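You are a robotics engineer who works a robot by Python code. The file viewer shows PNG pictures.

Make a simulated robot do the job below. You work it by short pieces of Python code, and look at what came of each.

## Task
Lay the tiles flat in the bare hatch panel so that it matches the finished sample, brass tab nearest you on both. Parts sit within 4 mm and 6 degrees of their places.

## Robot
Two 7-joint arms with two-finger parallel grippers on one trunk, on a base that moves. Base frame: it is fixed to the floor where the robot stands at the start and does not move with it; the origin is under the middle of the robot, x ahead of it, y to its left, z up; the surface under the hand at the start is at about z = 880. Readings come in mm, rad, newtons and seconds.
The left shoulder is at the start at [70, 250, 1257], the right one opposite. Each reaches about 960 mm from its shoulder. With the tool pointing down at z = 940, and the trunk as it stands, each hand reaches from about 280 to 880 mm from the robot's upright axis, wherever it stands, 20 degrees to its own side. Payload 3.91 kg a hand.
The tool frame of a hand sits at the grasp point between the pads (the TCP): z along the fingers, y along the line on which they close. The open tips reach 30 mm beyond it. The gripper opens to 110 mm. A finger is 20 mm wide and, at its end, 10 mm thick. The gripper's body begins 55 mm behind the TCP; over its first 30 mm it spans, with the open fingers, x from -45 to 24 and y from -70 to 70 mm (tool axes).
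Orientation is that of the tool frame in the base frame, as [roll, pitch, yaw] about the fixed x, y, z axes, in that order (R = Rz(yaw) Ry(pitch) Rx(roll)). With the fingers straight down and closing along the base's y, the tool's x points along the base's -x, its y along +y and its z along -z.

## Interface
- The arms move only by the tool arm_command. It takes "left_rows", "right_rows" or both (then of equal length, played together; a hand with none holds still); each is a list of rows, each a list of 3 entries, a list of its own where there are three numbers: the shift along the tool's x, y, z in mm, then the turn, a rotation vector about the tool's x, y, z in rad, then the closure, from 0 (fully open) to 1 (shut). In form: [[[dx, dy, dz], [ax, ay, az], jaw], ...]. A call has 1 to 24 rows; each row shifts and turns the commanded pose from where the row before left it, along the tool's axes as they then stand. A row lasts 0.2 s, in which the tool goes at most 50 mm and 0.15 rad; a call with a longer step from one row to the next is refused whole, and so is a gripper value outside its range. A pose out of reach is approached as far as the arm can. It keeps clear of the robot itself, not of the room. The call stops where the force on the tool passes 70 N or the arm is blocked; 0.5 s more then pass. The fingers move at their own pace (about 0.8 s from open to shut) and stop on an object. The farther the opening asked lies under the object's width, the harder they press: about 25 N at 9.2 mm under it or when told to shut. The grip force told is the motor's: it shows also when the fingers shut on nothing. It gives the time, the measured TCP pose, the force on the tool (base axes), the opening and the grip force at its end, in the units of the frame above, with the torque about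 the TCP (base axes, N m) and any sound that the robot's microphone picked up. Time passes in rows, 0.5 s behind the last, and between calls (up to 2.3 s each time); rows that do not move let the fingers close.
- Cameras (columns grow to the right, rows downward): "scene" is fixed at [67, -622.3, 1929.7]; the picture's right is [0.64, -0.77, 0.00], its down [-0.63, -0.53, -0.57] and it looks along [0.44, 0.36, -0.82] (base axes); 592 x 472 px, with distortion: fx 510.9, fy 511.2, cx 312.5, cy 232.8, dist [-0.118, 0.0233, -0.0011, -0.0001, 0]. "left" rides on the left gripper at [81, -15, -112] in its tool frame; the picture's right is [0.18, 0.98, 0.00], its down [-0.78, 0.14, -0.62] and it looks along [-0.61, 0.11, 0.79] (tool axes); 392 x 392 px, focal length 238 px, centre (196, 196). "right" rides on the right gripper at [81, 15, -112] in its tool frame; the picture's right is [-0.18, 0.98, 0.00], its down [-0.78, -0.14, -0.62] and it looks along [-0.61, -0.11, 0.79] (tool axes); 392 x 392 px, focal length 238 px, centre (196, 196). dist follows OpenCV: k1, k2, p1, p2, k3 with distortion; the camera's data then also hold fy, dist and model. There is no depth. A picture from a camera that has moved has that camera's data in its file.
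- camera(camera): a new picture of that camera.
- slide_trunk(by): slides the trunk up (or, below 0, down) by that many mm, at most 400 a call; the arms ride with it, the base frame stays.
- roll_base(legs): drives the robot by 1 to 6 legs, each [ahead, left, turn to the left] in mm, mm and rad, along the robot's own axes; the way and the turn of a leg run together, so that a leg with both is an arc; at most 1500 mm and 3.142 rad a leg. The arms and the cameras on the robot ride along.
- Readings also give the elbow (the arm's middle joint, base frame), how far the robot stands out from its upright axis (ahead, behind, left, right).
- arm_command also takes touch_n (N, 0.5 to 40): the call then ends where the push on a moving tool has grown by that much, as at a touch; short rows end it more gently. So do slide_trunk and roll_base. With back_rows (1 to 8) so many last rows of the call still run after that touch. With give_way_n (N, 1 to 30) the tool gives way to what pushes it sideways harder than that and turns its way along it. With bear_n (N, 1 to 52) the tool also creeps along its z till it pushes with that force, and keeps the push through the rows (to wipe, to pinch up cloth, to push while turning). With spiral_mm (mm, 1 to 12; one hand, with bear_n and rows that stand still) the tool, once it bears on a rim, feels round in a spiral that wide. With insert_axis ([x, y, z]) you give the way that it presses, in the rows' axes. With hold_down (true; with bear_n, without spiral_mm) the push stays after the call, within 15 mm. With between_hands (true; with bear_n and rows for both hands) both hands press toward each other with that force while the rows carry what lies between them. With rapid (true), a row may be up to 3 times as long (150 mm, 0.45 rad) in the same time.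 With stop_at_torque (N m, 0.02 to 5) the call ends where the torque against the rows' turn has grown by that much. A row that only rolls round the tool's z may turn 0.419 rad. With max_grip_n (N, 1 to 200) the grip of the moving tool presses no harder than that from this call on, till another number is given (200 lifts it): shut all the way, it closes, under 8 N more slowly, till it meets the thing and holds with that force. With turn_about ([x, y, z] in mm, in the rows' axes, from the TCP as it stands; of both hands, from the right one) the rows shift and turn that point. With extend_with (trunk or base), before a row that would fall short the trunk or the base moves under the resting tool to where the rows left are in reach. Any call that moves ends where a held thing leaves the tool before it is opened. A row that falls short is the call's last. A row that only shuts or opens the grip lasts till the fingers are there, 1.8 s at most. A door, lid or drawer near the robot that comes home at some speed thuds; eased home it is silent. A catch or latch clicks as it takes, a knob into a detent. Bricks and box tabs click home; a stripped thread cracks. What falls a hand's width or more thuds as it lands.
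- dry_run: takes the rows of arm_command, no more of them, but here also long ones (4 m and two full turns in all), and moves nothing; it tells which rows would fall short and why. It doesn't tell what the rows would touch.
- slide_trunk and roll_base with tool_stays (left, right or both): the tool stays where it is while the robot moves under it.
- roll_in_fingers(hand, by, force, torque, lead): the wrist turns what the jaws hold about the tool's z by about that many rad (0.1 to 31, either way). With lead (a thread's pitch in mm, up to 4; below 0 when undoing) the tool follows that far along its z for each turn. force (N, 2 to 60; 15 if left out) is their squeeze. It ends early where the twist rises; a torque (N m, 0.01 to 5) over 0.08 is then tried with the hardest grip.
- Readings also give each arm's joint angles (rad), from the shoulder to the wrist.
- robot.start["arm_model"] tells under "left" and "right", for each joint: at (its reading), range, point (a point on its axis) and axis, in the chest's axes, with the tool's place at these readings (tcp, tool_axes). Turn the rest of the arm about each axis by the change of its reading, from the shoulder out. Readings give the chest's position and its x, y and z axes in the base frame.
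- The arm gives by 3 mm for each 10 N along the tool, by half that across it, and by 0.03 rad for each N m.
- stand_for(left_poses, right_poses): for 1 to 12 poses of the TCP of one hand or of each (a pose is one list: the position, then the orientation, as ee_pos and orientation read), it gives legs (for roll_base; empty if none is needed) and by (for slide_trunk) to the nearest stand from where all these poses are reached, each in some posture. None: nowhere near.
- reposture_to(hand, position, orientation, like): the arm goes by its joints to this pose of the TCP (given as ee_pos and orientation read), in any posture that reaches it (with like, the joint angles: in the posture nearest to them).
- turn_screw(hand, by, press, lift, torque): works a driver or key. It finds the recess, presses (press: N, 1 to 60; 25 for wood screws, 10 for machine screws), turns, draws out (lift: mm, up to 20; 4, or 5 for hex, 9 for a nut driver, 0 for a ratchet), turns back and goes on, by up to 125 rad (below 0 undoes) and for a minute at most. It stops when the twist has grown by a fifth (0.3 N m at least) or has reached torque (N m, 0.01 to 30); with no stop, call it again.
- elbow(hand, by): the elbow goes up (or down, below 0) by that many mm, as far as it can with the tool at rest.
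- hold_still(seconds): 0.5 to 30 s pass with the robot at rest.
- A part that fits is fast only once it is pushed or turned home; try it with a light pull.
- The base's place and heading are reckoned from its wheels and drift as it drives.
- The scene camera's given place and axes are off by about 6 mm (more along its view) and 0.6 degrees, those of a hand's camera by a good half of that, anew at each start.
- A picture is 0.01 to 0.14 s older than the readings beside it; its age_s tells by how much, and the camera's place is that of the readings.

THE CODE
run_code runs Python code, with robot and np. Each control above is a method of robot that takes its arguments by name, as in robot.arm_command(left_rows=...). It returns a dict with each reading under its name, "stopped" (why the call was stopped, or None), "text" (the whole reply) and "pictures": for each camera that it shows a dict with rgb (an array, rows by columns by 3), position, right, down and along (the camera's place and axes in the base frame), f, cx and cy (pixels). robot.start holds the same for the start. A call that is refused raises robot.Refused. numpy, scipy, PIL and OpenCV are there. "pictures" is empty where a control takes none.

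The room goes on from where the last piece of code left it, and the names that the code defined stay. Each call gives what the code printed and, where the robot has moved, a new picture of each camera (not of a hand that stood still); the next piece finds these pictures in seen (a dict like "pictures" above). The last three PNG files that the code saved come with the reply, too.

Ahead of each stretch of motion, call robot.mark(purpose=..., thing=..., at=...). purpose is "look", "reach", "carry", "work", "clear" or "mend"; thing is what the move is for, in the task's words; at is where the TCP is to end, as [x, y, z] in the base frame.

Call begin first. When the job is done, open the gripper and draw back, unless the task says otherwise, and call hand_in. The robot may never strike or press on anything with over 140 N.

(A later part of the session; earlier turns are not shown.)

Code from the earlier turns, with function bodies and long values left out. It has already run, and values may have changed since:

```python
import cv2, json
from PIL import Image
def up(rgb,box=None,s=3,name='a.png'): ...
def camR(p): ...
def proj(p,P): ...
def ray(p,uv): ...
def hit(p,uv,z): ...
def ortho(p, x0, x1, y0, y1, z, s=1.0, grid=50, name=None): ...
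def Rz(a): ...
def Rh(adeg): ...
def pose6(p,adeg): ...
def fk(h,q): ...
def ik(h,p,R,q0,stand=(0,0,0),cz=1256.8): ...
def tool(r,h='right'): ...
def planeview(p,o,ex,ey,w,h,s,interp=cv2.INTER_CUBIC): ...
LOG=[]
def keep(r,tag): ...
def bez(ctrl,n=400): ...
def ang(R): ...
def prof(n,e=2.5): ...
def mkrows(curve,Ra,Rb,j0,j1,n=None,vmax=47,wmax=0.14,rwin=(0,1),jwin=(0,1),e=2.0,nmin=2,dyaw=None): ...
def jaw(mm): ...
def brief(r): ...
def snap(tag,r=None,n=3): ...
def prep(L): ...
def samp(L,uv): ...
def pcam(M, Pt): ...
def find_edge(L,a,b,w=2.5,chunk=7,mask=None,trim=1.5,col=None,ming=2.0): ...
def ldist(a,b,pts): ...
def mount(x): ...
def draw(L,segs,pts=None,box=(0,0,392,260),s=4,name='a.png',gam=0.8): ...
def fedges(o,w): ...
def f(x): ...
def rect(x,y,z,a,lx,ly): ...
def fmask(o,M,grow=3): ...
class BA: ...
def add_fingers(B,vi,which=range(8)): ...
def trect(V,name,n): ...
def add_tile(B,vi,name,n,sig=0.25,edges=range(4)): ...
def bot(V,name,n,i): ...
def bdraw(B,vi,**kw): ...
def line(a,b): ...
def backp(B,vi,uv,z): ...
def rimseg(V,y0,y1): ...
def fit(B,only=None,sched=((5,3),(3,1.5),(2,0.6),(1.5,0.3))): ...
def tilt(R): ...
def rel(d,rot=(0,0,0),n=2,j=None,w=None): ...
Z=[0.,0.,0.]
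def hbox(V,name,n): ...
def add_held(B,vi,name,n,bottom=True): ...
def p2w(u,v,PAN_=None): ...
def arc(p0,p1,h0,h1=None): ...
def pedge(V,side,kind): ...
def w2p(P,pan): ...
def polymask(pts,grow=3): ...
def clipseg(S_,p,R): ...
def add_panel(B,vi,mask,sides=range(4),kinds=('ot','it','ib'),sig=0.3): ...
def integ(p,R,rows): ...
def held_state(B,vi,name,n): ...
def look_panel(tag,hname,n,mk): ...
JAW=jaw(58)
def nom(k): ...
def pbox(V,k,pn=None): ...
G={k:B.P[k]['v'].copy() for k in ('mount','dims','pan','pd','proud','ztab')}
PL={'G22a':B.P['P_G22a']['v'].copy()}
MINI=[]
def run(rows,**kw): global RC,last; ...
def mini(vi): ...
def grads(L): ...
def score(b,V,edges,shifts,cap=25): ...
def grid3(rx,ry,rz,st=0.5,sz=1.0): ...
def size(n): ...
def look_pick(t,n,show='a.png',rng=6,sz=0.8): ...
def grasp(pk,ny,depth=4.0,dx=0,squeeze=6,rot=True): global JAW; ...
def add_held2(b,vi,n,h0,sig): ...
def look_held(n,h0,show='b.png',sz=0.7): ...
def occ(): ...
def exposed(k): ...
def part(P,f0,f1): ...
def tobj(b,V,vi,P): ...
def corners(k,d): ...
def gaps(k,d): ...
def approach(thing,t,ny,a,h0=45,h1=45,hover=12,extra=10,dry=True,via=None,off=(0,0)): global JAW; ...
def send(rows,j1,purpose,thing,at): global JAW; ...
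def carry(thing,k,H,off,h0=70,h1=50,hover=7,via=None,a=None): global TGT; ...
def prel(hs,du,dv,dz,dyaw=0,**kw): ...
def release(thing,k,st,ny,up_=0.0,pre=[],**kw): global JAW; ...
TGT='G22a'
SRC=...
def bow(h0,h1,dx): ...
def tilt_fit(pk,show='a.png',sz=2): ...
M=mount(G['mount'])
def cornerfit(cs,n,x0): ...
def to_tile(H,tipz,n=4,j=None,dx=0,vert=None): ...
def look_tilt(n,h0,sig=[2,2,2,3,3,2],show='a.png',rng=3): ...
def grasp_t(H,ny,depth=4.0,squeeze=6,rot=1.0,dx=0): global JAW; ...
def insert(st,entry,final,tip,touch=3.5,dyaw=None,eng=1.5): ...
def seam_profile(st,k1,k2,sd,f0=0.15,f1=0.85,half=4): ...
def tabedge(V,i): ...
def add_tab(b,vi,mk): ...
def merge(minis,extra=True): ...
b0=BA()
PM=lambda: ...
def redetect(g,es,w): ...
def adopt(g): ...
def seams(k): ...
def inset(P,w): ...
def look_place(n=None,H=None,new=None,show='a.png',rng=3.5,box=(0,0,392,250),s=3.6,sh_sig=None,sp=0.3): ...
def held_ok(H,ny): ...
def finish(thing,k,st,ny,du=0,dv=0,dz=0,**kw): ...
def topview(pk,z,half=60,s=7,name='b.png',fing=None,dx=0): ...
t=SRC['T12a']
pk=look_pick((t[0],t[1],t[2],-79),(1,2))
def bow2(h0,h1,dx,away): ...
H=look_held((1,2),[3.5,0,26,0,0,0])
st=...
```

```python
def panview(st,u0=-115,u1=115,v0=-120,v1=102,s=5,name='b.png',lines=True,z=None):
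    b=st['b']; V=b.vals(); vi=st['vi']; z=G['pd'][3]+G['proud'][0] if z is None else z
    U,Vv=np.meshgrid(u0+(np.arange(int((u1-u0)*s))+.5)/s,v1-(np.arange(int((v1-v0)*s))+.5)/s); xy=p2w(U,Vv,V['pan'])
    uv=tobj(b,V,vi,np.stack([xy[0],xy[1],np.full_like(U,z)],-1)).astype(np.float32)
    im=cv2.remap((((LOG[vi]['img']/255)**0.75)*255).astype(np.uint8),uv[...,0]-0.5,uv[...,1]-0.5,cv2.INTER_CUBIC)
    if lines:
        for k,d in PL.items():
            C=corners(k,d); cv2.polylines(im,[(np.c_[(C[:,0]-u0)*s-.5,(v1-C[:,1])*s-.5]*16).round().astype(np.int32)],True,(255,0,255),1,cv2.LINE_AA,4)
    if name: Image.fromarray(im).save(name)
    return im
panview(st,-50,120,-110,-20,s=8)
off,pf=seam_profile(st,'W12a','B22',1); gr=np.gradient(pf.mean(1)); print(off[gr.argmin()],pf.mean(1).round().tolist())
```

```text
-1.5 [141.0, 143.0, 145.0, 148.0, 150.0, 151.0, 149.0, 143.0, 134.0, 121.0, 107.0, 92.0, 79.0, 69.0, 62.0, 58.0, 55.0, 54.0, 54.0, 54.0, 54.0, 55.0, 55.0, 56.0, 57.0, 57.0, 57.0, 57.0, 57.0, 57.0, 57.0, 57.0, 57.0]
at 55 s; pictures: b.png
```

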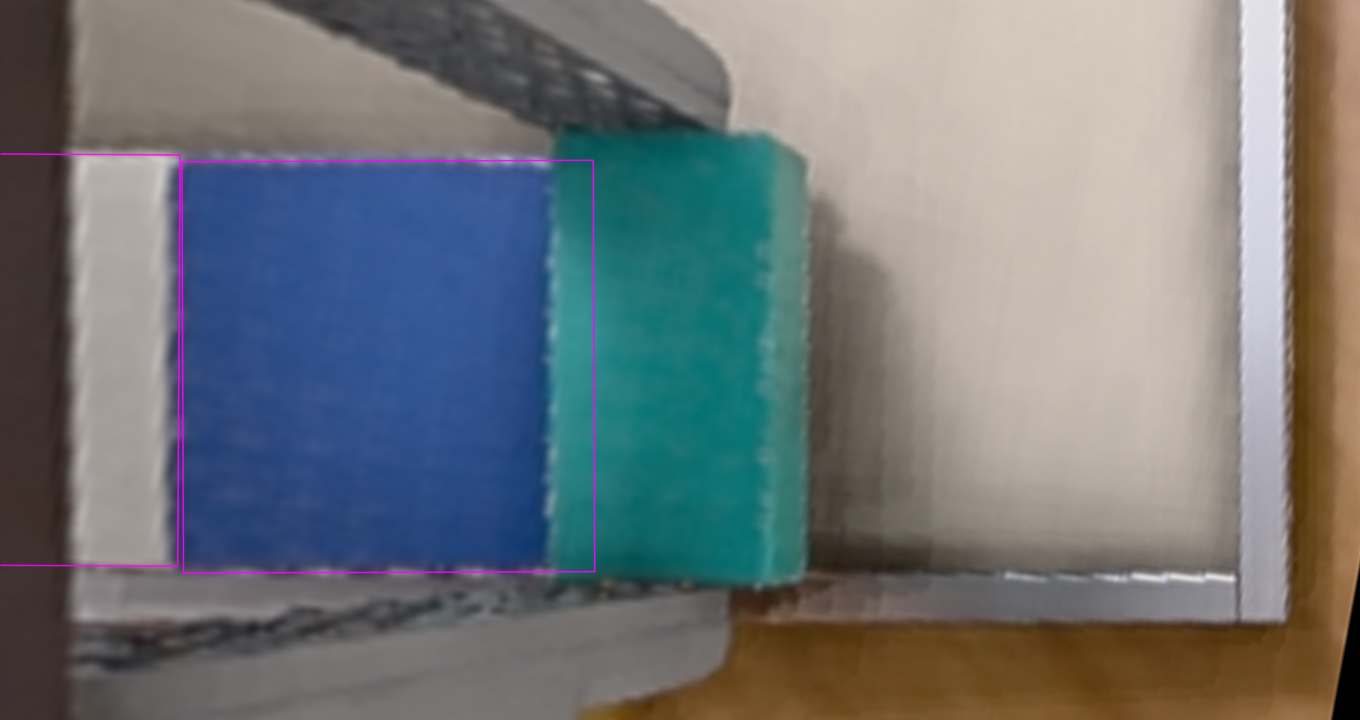

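```python
b=st['b']; vi=st['vi']
b.edge(vi,lambda V:inset(pbox(V,'W12a')[[1,2]],0.2),['P_W12a','pan','pd','proud'],ming=6,mask=None,sig=0.45,trim=3,chunk=9,w=2.5,col=[-1,-1,-1]); redetect(b,b.E[-1:],2.5)
add_panel(b,vi,fmask(51,M,2),sides=[1],kinds=('ot',)) 
g=merge(PM()); n0=len(g.E)
for v_ in (6,7,8,9,11,15,16,17,18): add_tab(g,v_,fmask(LOG[v_]['r']['right_opening'],M,2))
redetect(g,g.E[n0:],1.5); TABE=g.E[n0:]; b0.E+=TABE
g.P['proud']['s'][:]=1.0; g.P['pd']['s'][:2]=1.5
g.solve(it=3,rob=1); g.solve(it=3,rob=0.35)
g.show(['mount','pan','pd','proud','tab','P_G22a','P_W12a','P_B22']); print({k:g.P[k]['v'][:3].round(1).tolist() for k in g.P if k[0]=='v'})
print(ldist(*g.seg(g.vals(),b.E[-1]),b.E[-1]['pts']))
```

```text
mount [ 0.3212  2.4882  0.1172  0.0028  0.0033 -0.0019] +- [0.2968 0.2481 0.3769 0.001  0.0014 0.0014]
pan [ 423.45 -598.35   39.49] +- [0.52 0.43 0.09]
pd [210.18 183.49   5.86 899.21 893.68] +- [0.65 0.63 0.04 0.61 0.63]
proud [3.47] +- [0.61]
tab [ -22.46 -113.49  892.82] +- [0.33 0.37 0.94]
P_G22a [-1.3  -0.1  -0.11] +- [0.36 0.26 0.21]
P_W12a [-1.06  0.12 -0.28] +- [0.44 0.29 0.28]
P_B22 [-1.76 -1.12  0.65] +- [0.35 0.28 0.29]
{'v6': [-0.2, -0.1, 0.4], 'v7': [-0.3, -0.2, -0.4], 'v8': [-0.3, 0.4, 0.4], 'v9': [-0.8, 0.0, 0.2], 'v11': [0.1, 0.7, 0.5], 'v15': [-0.1, -0.4, 0.1], 'v16': [-0.3, -0.4, -0.0], 'v17': [-0.4, -0.3, -0.5], 'v18': [0.2, -0.1, -0.3], 'v21': [0.9, -0.0, -0.6], 'v22': [-0.0, 0.9, -0.5], 'v23': [1.1, 0.0, -0.1], 'v26': [0.2, -0.5, -0.1]}
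[ 0.07233196 -0.11081761 -0.0662169   0.00416199  0.09093486 -0.00649288]
at 55 s; pictures: none, as the robot has not moved
```

```python
adopt(g)
for k in PL: PL[k]=g.P['P_'+k]['v'].copy()
PL['B22'][2]=0.1
st=look_place((1,2),st['H'],show=None)
insert(st,(-0.3,-0.2),(-1.6,-0.9),-2.0,eng=3.5)
st=look_place((1,2),st['H'])
```

```text
place: rms (89, 0.109) dv [ 0.2 -0.5 -0.1] tip over tiles 8.47
  H [ 4.16 -0.   25.96  0.01  0.07  0.03] off [ 1.66 -1.38] yaw -0.09 bottom over tiles [4.1 4.2 4.2 4.1] gaps(-v,+u,+v,-u) [ -0.36  51.69 132.4    3.93] changes {}
t 56.7 p [ 490.6 -626.9  930.4] a -140.47 tilt [0.02 0.17] open 50.9 grip 12.6 F [1.0, 0.9, -0.4] res [ 0.02  0.16 -0.07]
place: rms (106, 0.147) dv [ 0.2  0.3 -0.1] tip over tiles -2.33
  H [ 4.25  0.13 25.94 -0.05 -0.24  0.15] off [-0.43 -0.61] yaw -0.19 bottom over tiles [-6.6 -6.7 -6.6 -6.6] gaps(-v,+u,+v,-u) [  0.39  53.73 131.61   1.81] changes {}
at 57 s; pictures: scene, right, a.png
```

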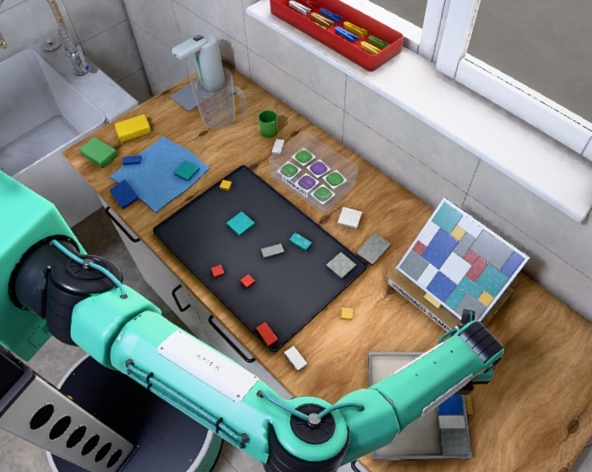

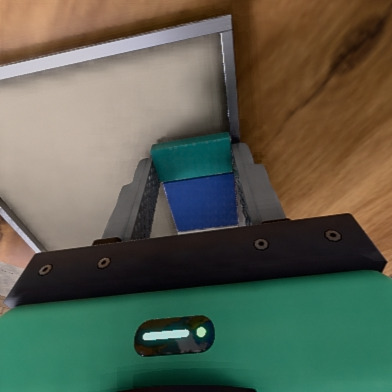

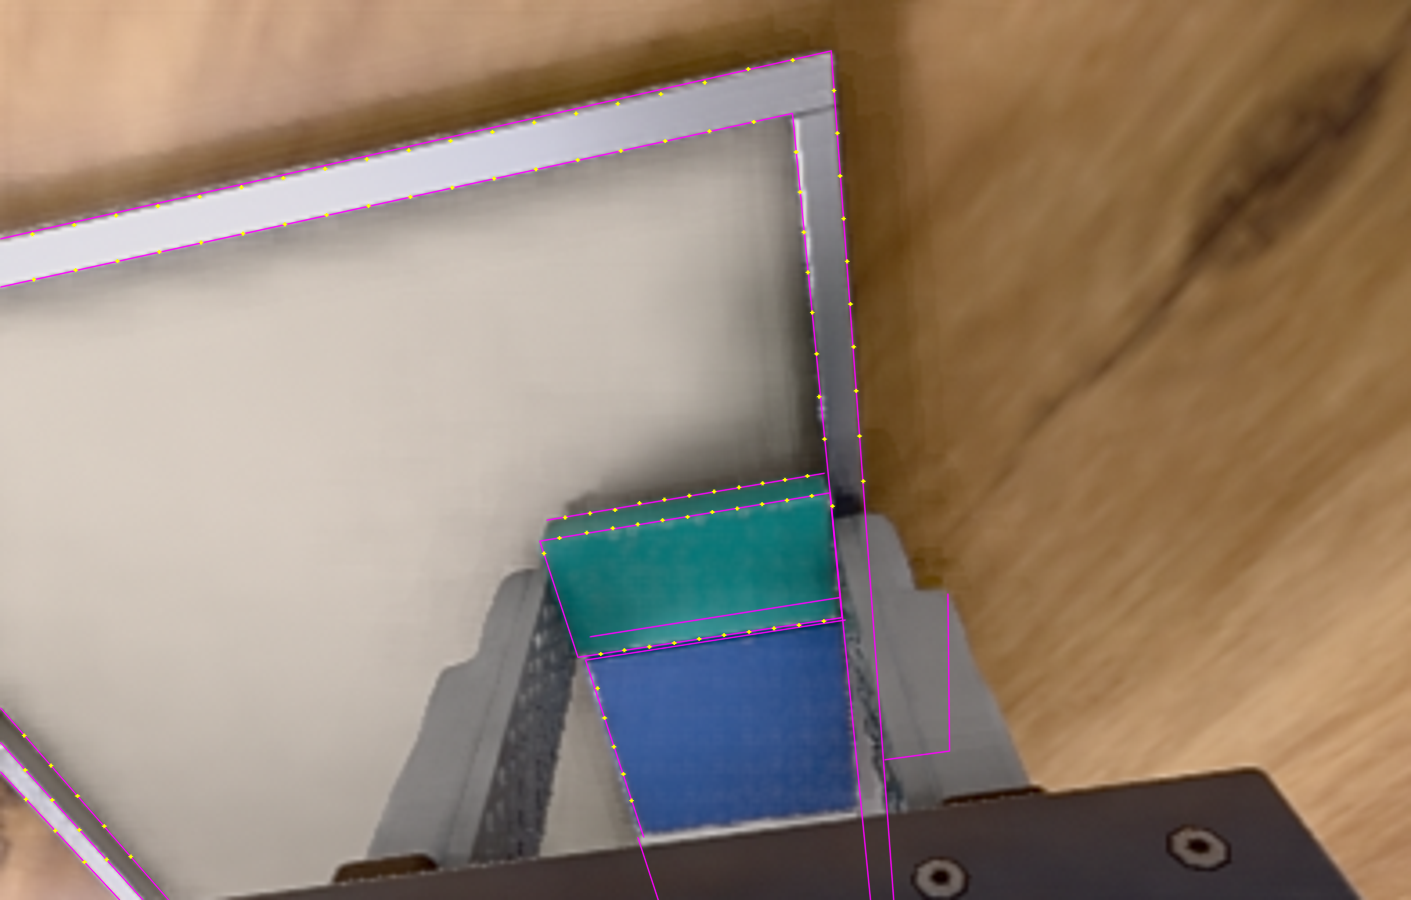

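```python
run(prel(st,0,0,2.2,w=[1])+prel(st,-0.8,0,0.8,w=[1]),touch_n=4)
st=look_place((1,2),st['H'],box=(100,60,300,240),s=5)
```

```text
t 57.5 p [ 489.6 -627.   933.6] a -140.47 tilt [0.09 0.23] open 50.9 grip 12.8 F [1.9, 1.1, -0.2] res [ 0.08  0.2  -0.06]
place: rms (106, 0.142) dv [ 0.2  0.4 -0.3] tip over tiles 0.34
  H [ 4.33  0.13 25.85 -0.06 -0.32  0.19] off [-0.66 -0.4 ] yaw -0.16 bottom over tiles [-3.8 -3.9 -3.9 -3.8] gaps(-v,+u,+v,-u) [  0.6   53.98 131.41   1.6 ] changes {}
at 58 s; pictures: scene, a.png
```

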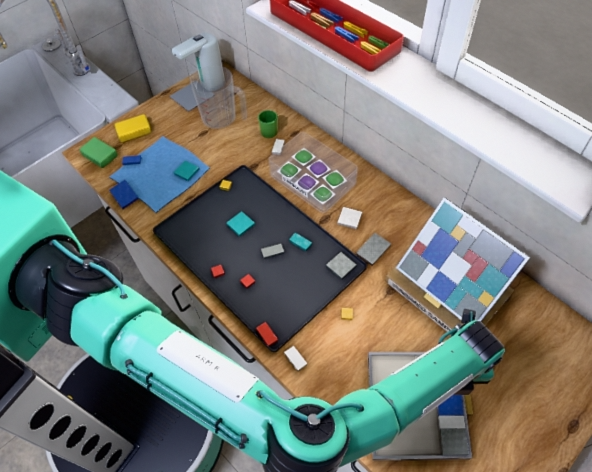

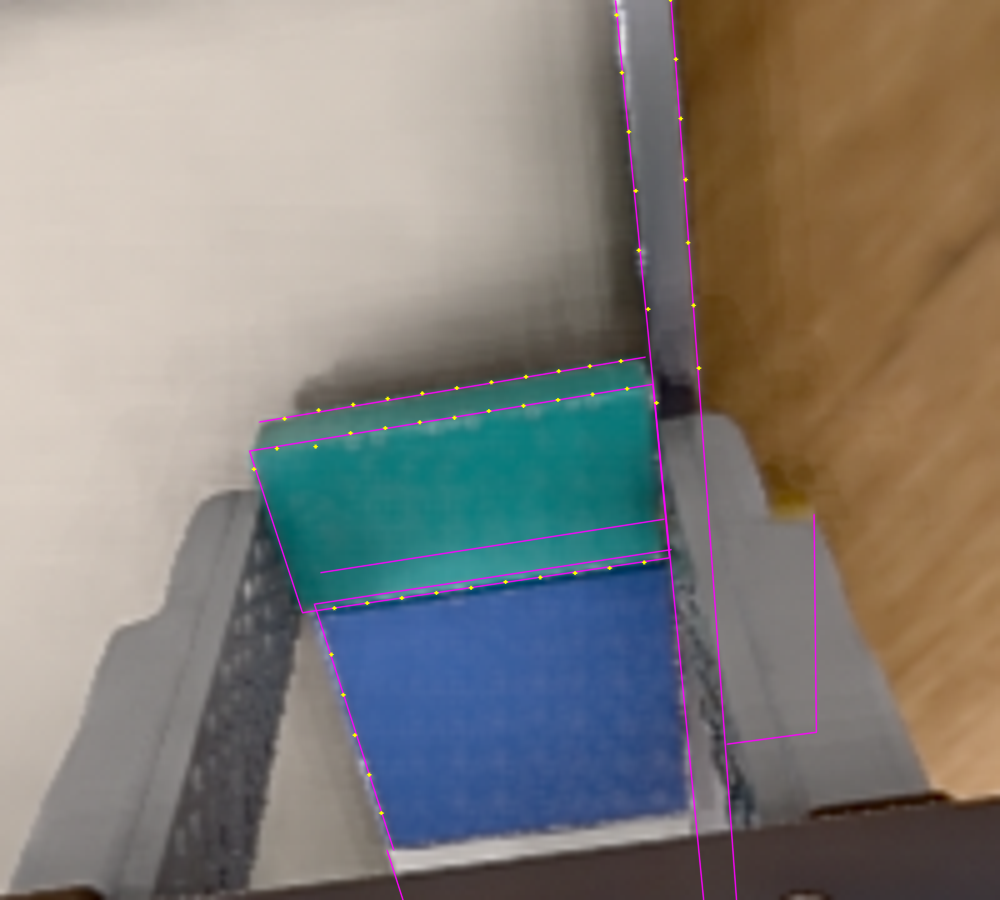

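```python
def stof(b):
    vi=b.E[0]['vi']; return dict(b=b,vi=vi)
ims=[]
for b in MINI[-4:]:
    s_=stof(b); off,pf=seam_profile(s_,'W12a','B22',1); gr=np.gradient(pf.mean(1)); i=gr.argmin(); print(s_['vi'],off[i]+0.25*0.5*(gr[i-1]-gr[i+1])/(gr[i-1]-2*gr[i]+gr[i+1]))
    ims.append(panview(s_,-50,120,-105,-30,s=6,name=None))
Image.fromarray(np.vstack(ims[1:])).save('b.png'); print(PL)
```

```text
26 -1.7671730169637425
27 -0.2158985660632898
28 -0.5586734277887271
29 -0.9255444728137897
{'G22a': array([-1.30039809, -0.09655357, -0.10700138]), 'W12a': array([-1.05840052,  0.11500034, -0.28432347]), 'B22': array([-1.7560436 , -1.15355832,  0.05091332])}
at 58 s; pictures: b.png
```

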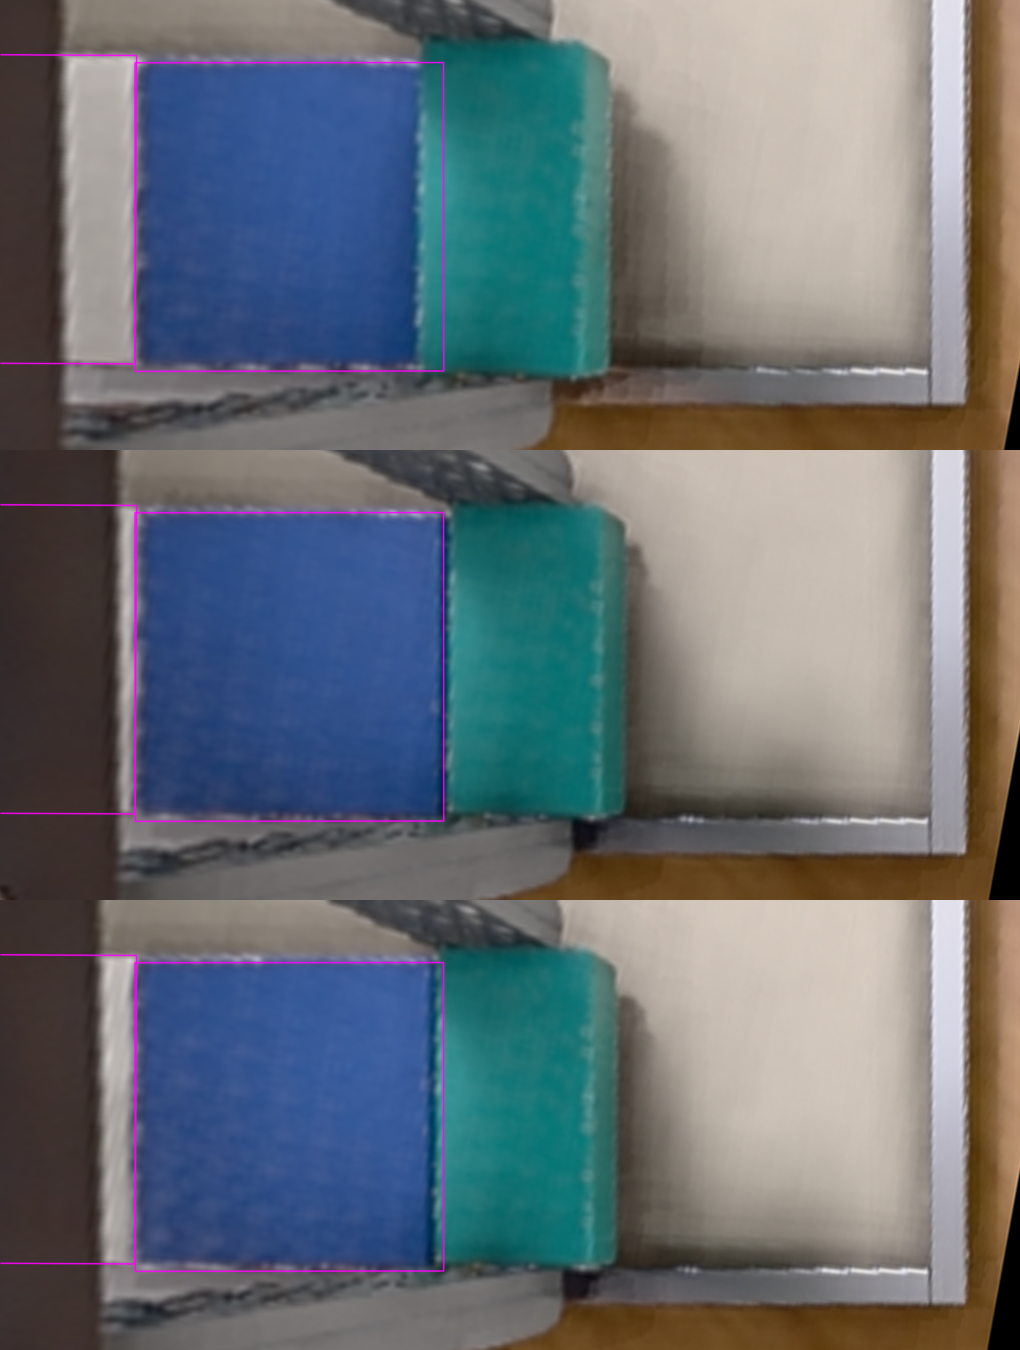

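```python
st=release('teal oblong tile','T12a',st,2,box=(100,0,300,240),s=4.5,sp=0.6)
panview(st,-50,120,-105,-30,s=8); print(PL)
```

```text
t 58.1 p [ 488.8 -627.6  933.1] a -140.52 tilt [ 0.15 -0.29] open 57.5 grip 0.1 F [-0.9, 0.2, 0.6] res [ 0.13 -0.33 -0.  ]
place: rms (106, 0.124) dv [ 1.  -0.3 -0. ] tip over tiles 0.19
  laid T12a [-0.48 -0.12 -0.09] gaps [  0.9   53.83 131.14   1.77] changes {'B22': [0.1, -0.0, -0.5]}
{'G22a': array([-1.30039809, -0.09655357, -0.10700138]), 'W12a': array([-1.05840052,  0.11500034, -0.28432347]), 'B22': array([-1.69363289, -1.16963466, -0.1887572 ]), 'T12a': array([-0.47606114, -0.12292534, -0.09273917])}
at 58 s; pictures: scene, right, a.png, b.png
```

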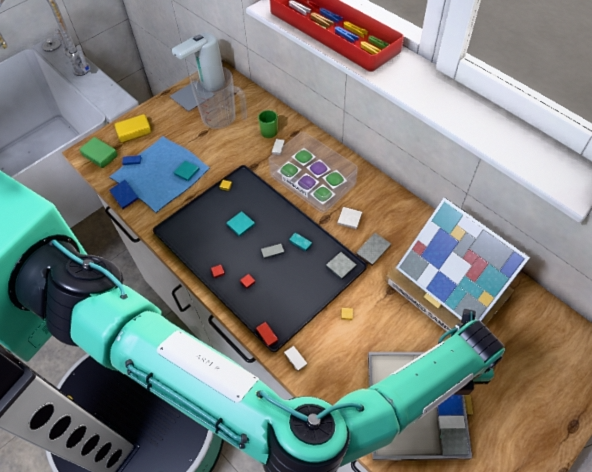

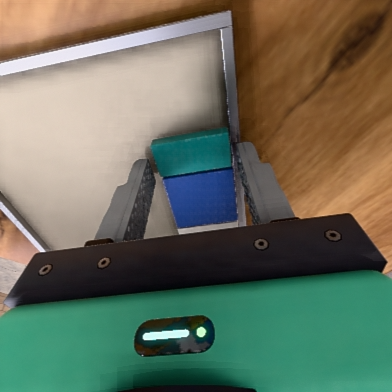

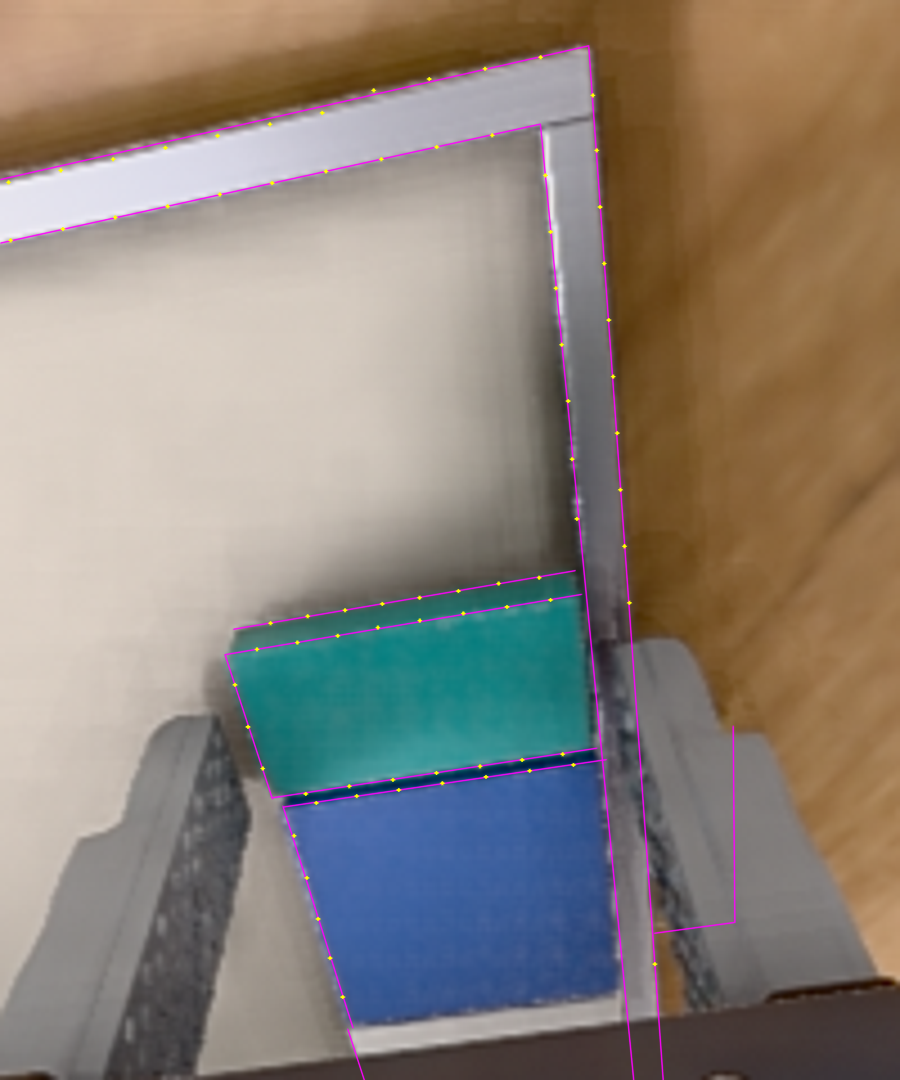

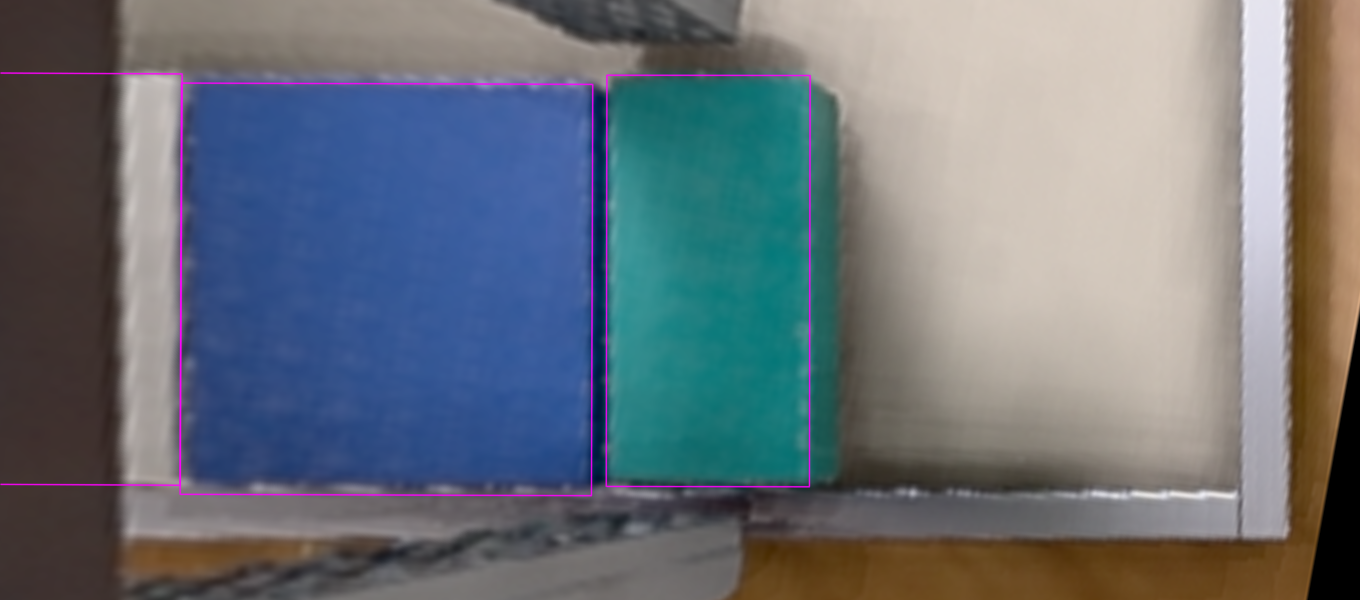

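```python
PL['B22']=np.array([-1.7,-0.4,-0.1]); PL['W12a'][0]=-1.3
t=SRC['G22b']; approach('grey square tile',t,2,-184,via=bow(55,55,-60),extra=8,hover=12)
pk=look_pick((t[0],t[1],t[2],-184),(2,2)); topview(pk,890.5,fing=59.4)
```

```text
11 rows
t 61.4 p [ 578.7 -272.5  932.9] a 175.93 tilt [ 0.03 -0.11] open 58.7 grip 0.1 F [0.5, -0.3, 0.3] res [ 0.03 -0.11  0.07]
pick: tile [ 580.62 -270.6   891.23 -184.8 ] in tool [ 1.22 -3.09 41.57] dyaw -0.76 rms (48, 0.244) dv [ 0.  -0.   0.1]
at 61 s; pictures: scene, right, a.png, b.png
```

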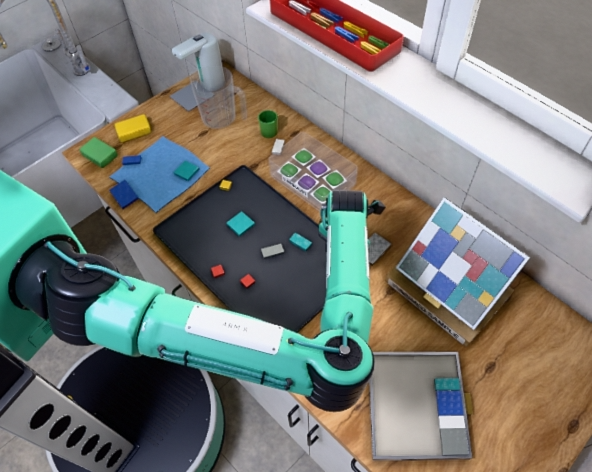

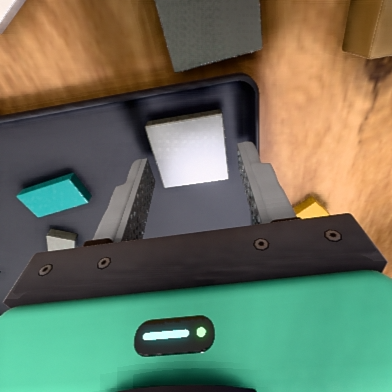

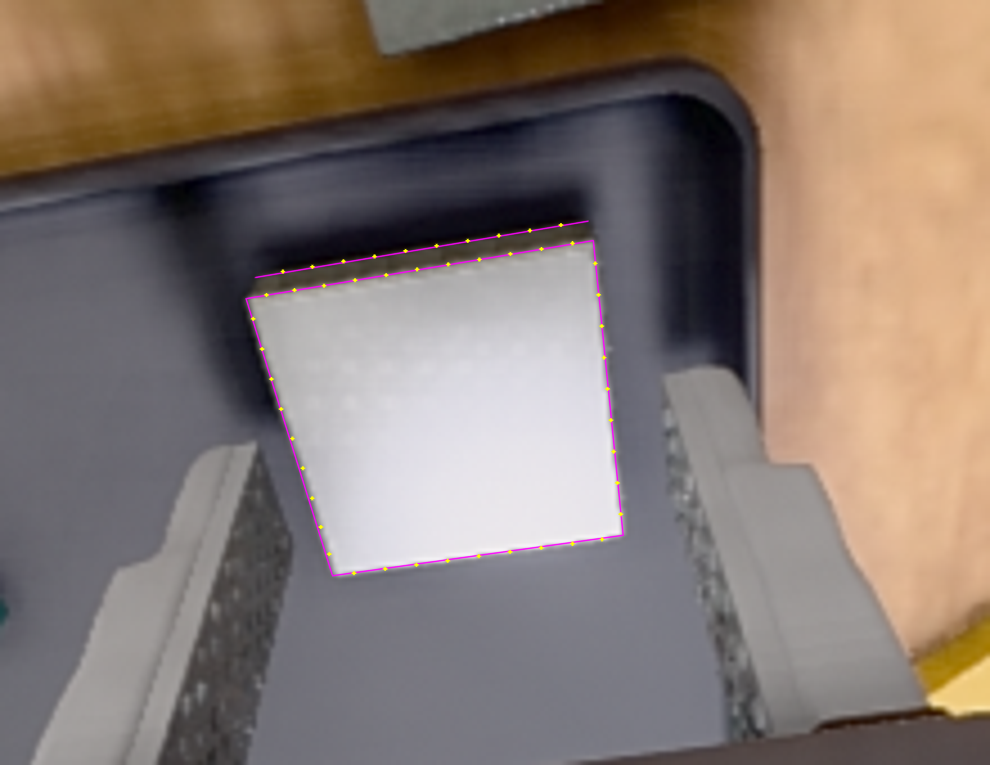

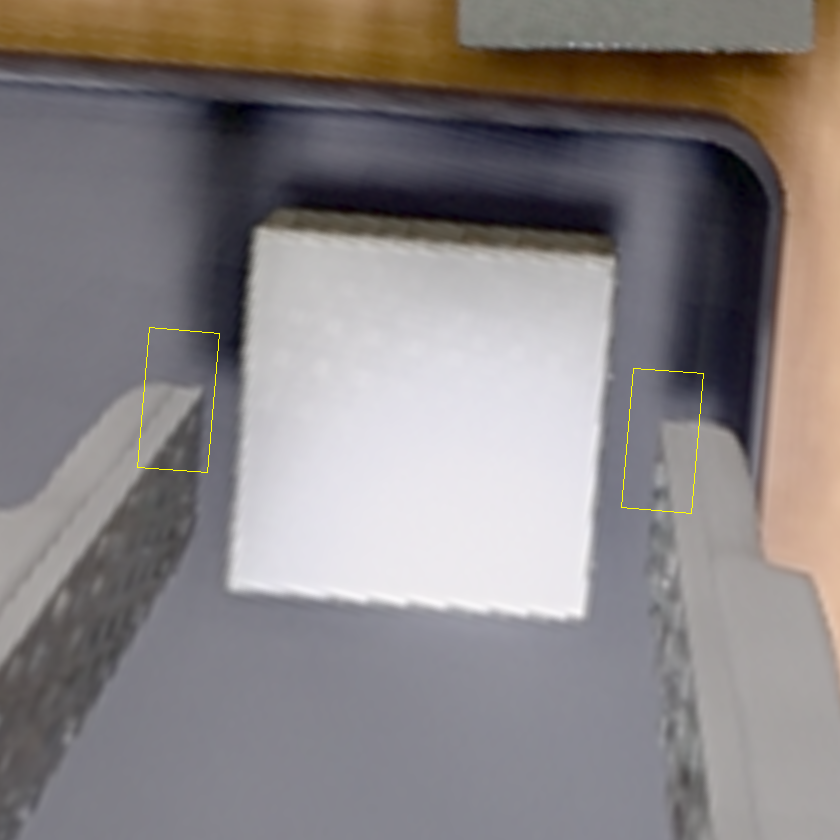

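```python
def grasp(pk,ny,depth=4.0,dx=0,squeeze=6,rot=True):
    global JAW
    d=pk['rel']+[dx,0,-(30-depth)]; rows=[]
    for a,b in zip((0.65,0.35,0),(0.35,0.43,0.22)): rows.append([[float(d[0]*a),float(d[1]*a),float(d[2]*b)],[0.,0.,float(np.radians(-pk['da']*a if rot else 0))],JAW])
    JAW=jaw(size(ny)-squeeze); return run(rows+[[Z,Z,JAW]])
grasp(pk,2,depth=3.8); H=look_held((2,2),[0,0,26.2,0,0,0])
if held_ok(H,2):
    carry('grey square tile','G22b',H,np.array([0.8,0.5]),via=bow(55,55,-60),hover=4); st=look_place((2,2),H)
```

```text
t 62.8 p [ 582.1 -268.7  917. ] a 175.24 tilt [-0.09 -0.17] open 50.8 grip 13.1 F [0.0, -0.4, -0.3] res [-0.09 -0.16 -0.01]
held [ 0.08 -0.26 25.54  0.02  0.24 -0.09] +- [0.2  0.36] (39, 0.086)
10 rows
t 65.8 p [ 525.9 -599.   940.9] a -140.87 tilt [-0.09 -0.23] open 50.8 grip 12.7 F [-0.6, 1.5, 0.1] res [-0.09 -0.23  0.36]
place: rms (90, 0.142) dv [-0.2  0.7  0.2] tip over tiles 8.82
  H [ 0.12 -0.16 25.43  0.06 -0.22 -0.07] off [ 1.07 -1.44] yaw -0.31 bottom over tiles [5.2 4.8 4.8 5.3] gaps(-v,+u,+v,-u) [ -0.54   0.18 132.34   2.06] changes {}
at 66 s; pictures: scene, right, b.png, a.png
```

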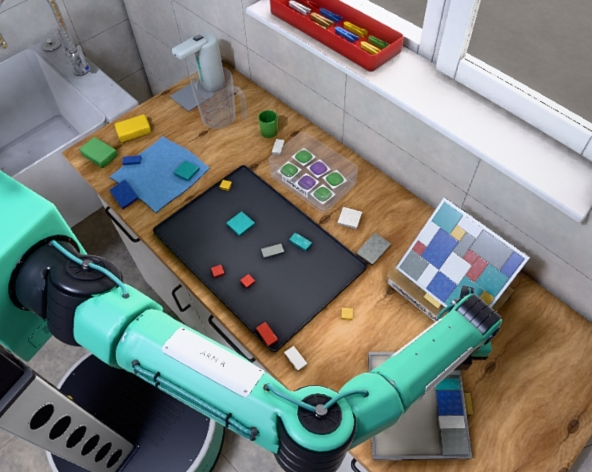

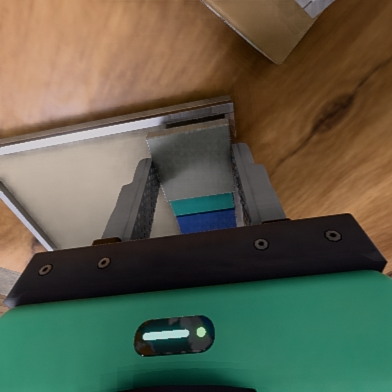

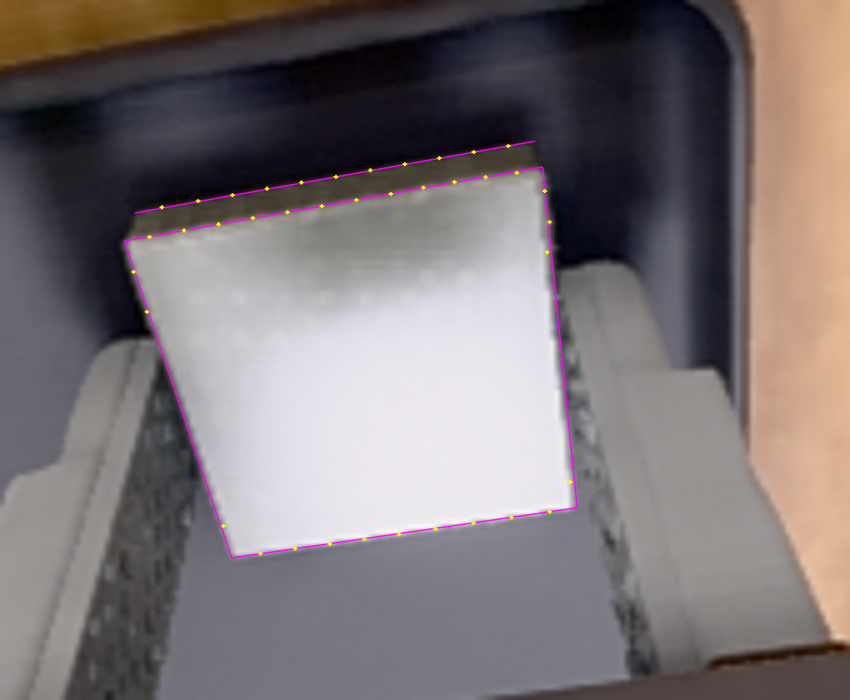

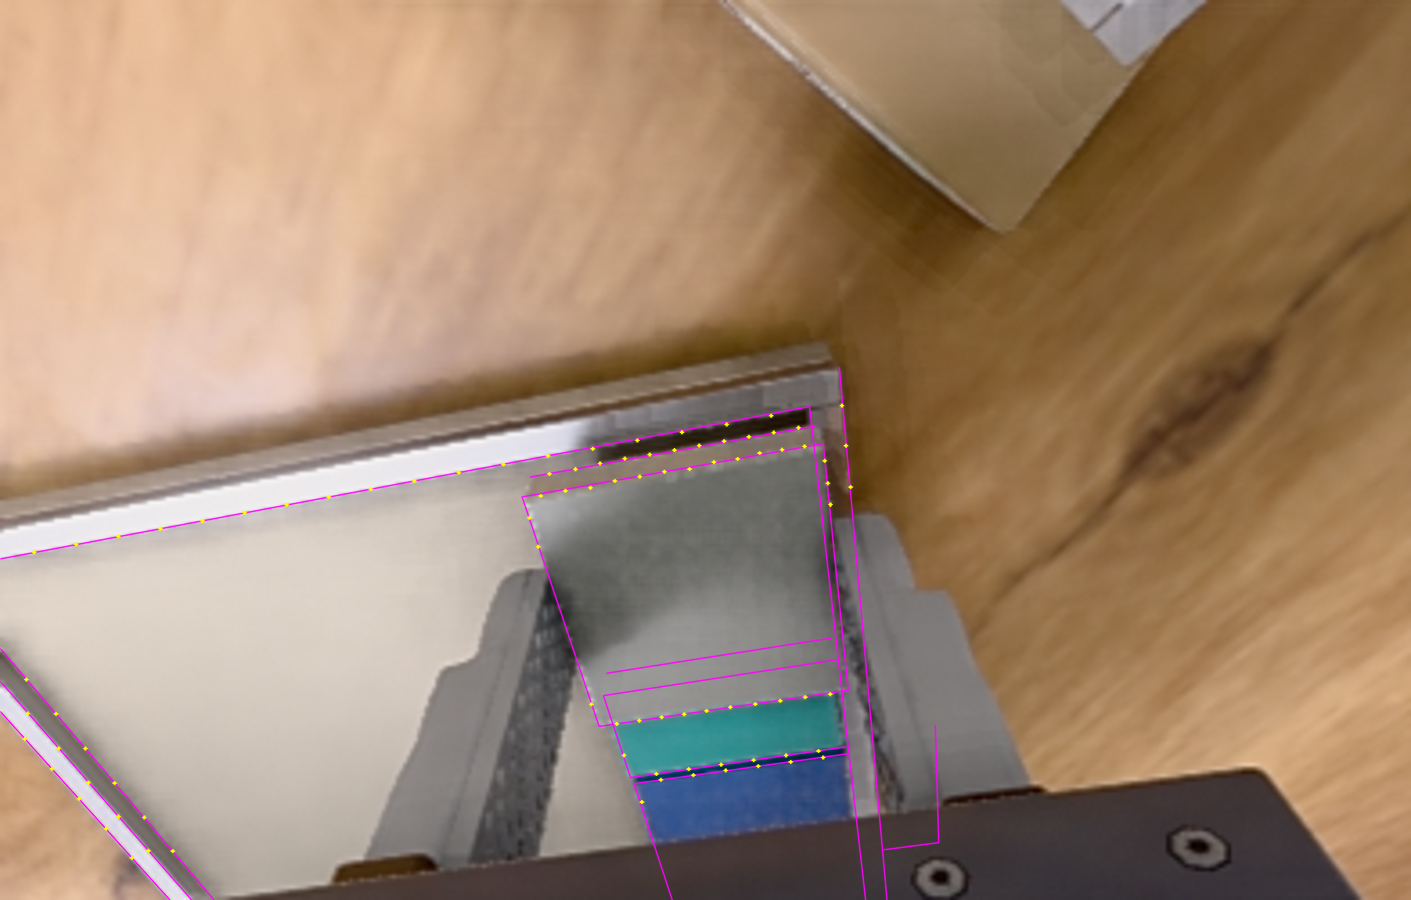

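```python
def insert2(st,entry,mid,final,tip,touch=4,dyaw=None,eng=1.7):
    off=st['c']-nom(TGT); e=np.array(entry)-off; m=np.array(mid)-np.array(entry); f=np.array(final)-np.array(mid)
    dz=st['tip']-tip; d1=min(dz,st['zb'].mean()+eng); dy=(-st['yaw'] if abs(st['yaw'])>0.3 else 0) if dyaw is None else dyaw
    rows=prel(st,e[0],e[1],-0.4*d1,dyaw=dy,w=[1])+prel(st,0,0,-0.6*d1,w=[1.3,1])+prel(st,m[0],m[1],-0.2,w=[1])+prel(st,0,0,-(dz-d1-0.2)*0.6,w=[1])+prel(st,f[0],f[1],-(dz-d1-0.2)*0.4,w=[1])
    return run(rows,touch_n=touch)
insert2(st,(0.9,0.3),(-0.4,0.2),(-0.4,-0.7),-1.8)
st=look_place((2,2),st['H'],box=(60,60,300,240),s=5)
```

```text
t 67.3 p [ 523.8 -598.6  930.2] a -140.41 tilt [0.03 0.34] open 50.8 grip 13.0 F [-0.3, -0.3, -0.3] res [0.04 0.36 0.18]
place: rms (66, 0.133) dv [0.2 0.7 0.1] tip over tiles -2.26
  H [ 0.16 -0.33 25.55  0.04 -0.08 -0.07] off [0.13 0.47] yaw 0.13 bottom over tiles [-6.2 -6.1 -6.1 -6.2] gaps(-v,+u,+v,-u) [  1.45   1.19 130.52   1.12] changes {}
at 67 s; pictures: scene, right, a.png
```

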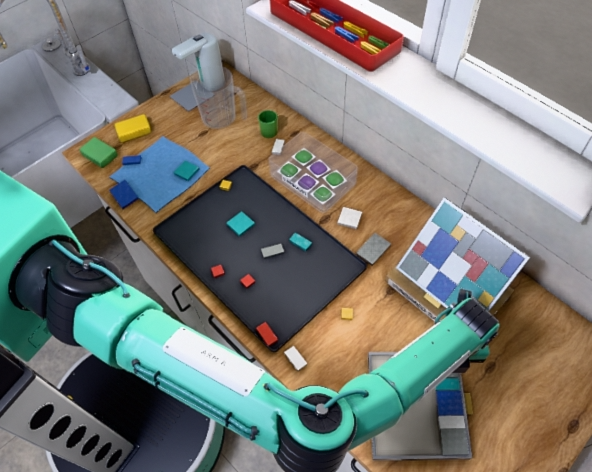

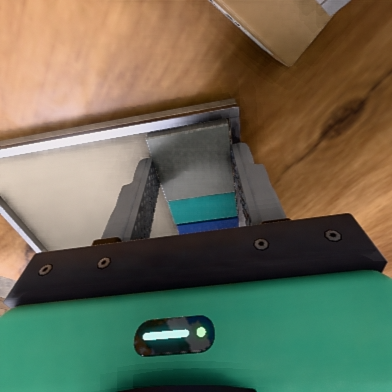

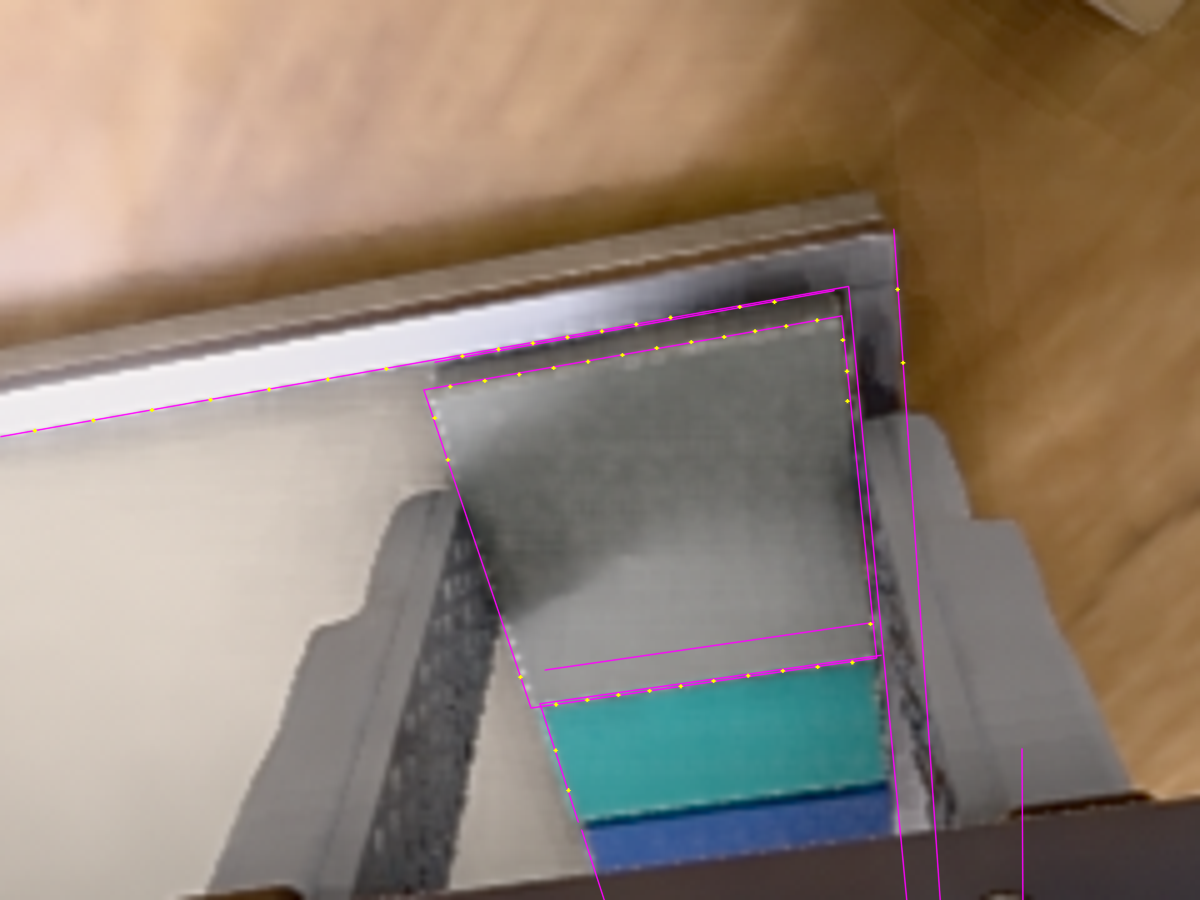

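```python
run(prel(st,0,-1.6,0,w=[1,1]),touch_n=4)
st=look_place((2,2),st['H'],show=None)
if st['c'][1]-nom(TGT)[1]<0: st=release('grey square tile','G22b',st,2,box=(60,60,300,240),s=5)
```

```text
t 68.1 p [ 525.  -599.6  930.6] a -140.41 tilt [0.03 0.23] open 50.8 grip 12.6 F [0.8, 0.1, -0.7] res [0.04 0.22 0.17]
place: rms (68, 0.124) dv [ 0.4  0.1 -0.4] tip over tiles -2.46
  H [ 0.17 -0.2  25.52  0.06  0.08 -0.03] off [ 0.14 -0.71] yaw 0.08 bottom over tiles [-6.4 -6.2 -6.3 -6.4] gaps(-v,+u,+v,-u) [  0.29   1.21 131.72   1.15] changes {}
t 68.7 p [ 524.7 -599.7  930.6] a -140.41 tilt [0.15 0.23] open 57.7 grip 0.0 F [0.1, 0.4, 0.4] res [0.15 0.2  0.15]
place: rms (47, 0.069) dv [ 0.6  0.1 -0.4] tip over tiles -2.46
  laid G22b [ 0.41 -0.9  -0.35] gaps [ -0.02   0.82 131.79   1.45] changes {'G22b': [0.3, -0.2, -0.4]}
at 69 s; pictures: scene, right, a.png
```

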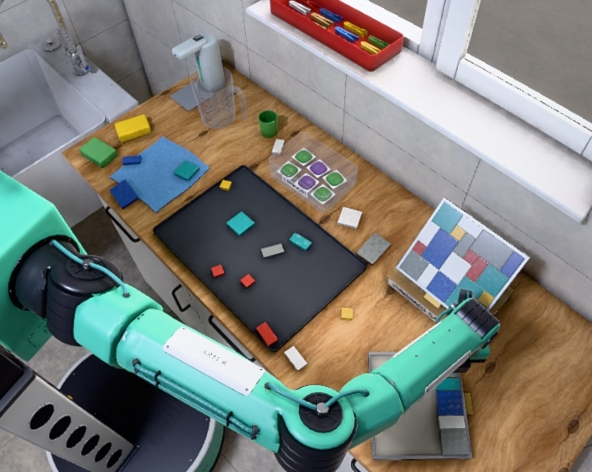

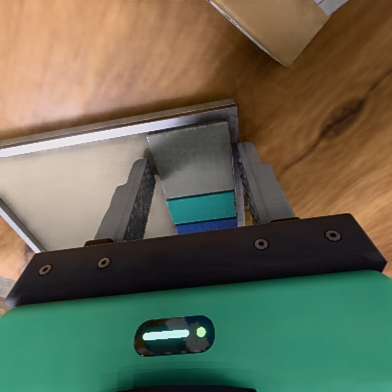

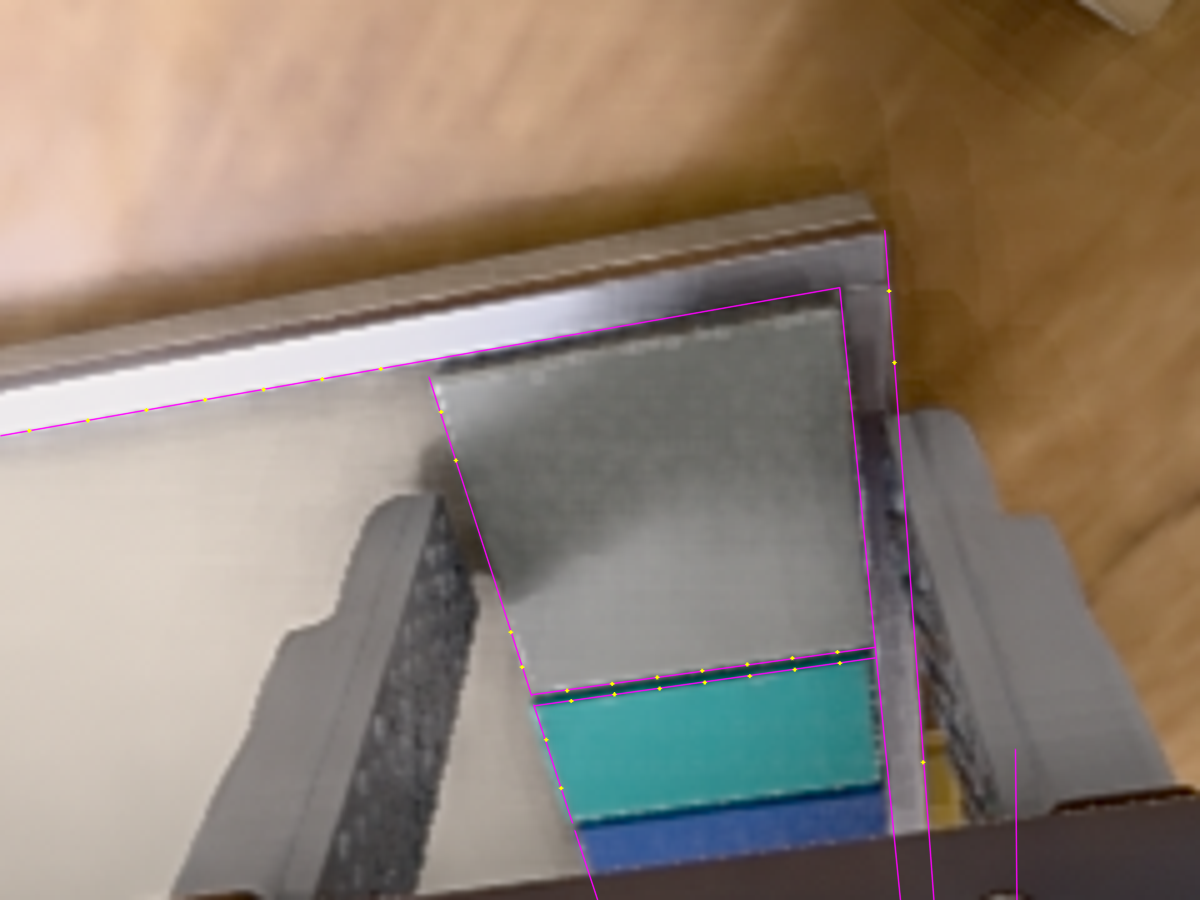

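```python
PL['G22b']=np.array([0.3,-0.75,0.0])
t=SRC['R11a']; approach('small red tile',t,1,-97.5,via=bow(55,55,0),extra=10,hover=12)
pk=look_pick((t[0],t[1],t[2],-97.5),(1,1),sz=0.5)
```

```text
13 rows
t 72.4 p [ 405.2 -130.3  933.7] a -97.32 tilt [-0.09 -0.  ] open 35.4 grip 0.1 F [-0.6, -0.5, -0.7] res [-0.09  0.   -0.18]
pick: tile [ 406.77 -129.54  891.75  -97.62] in tool [ 0.72  0.6  41.32] dyaw -0.24 rms (21, 0.202) dv [-0.   0.  -1.1]
at 72 s; pictures: scene, right, a.png
```

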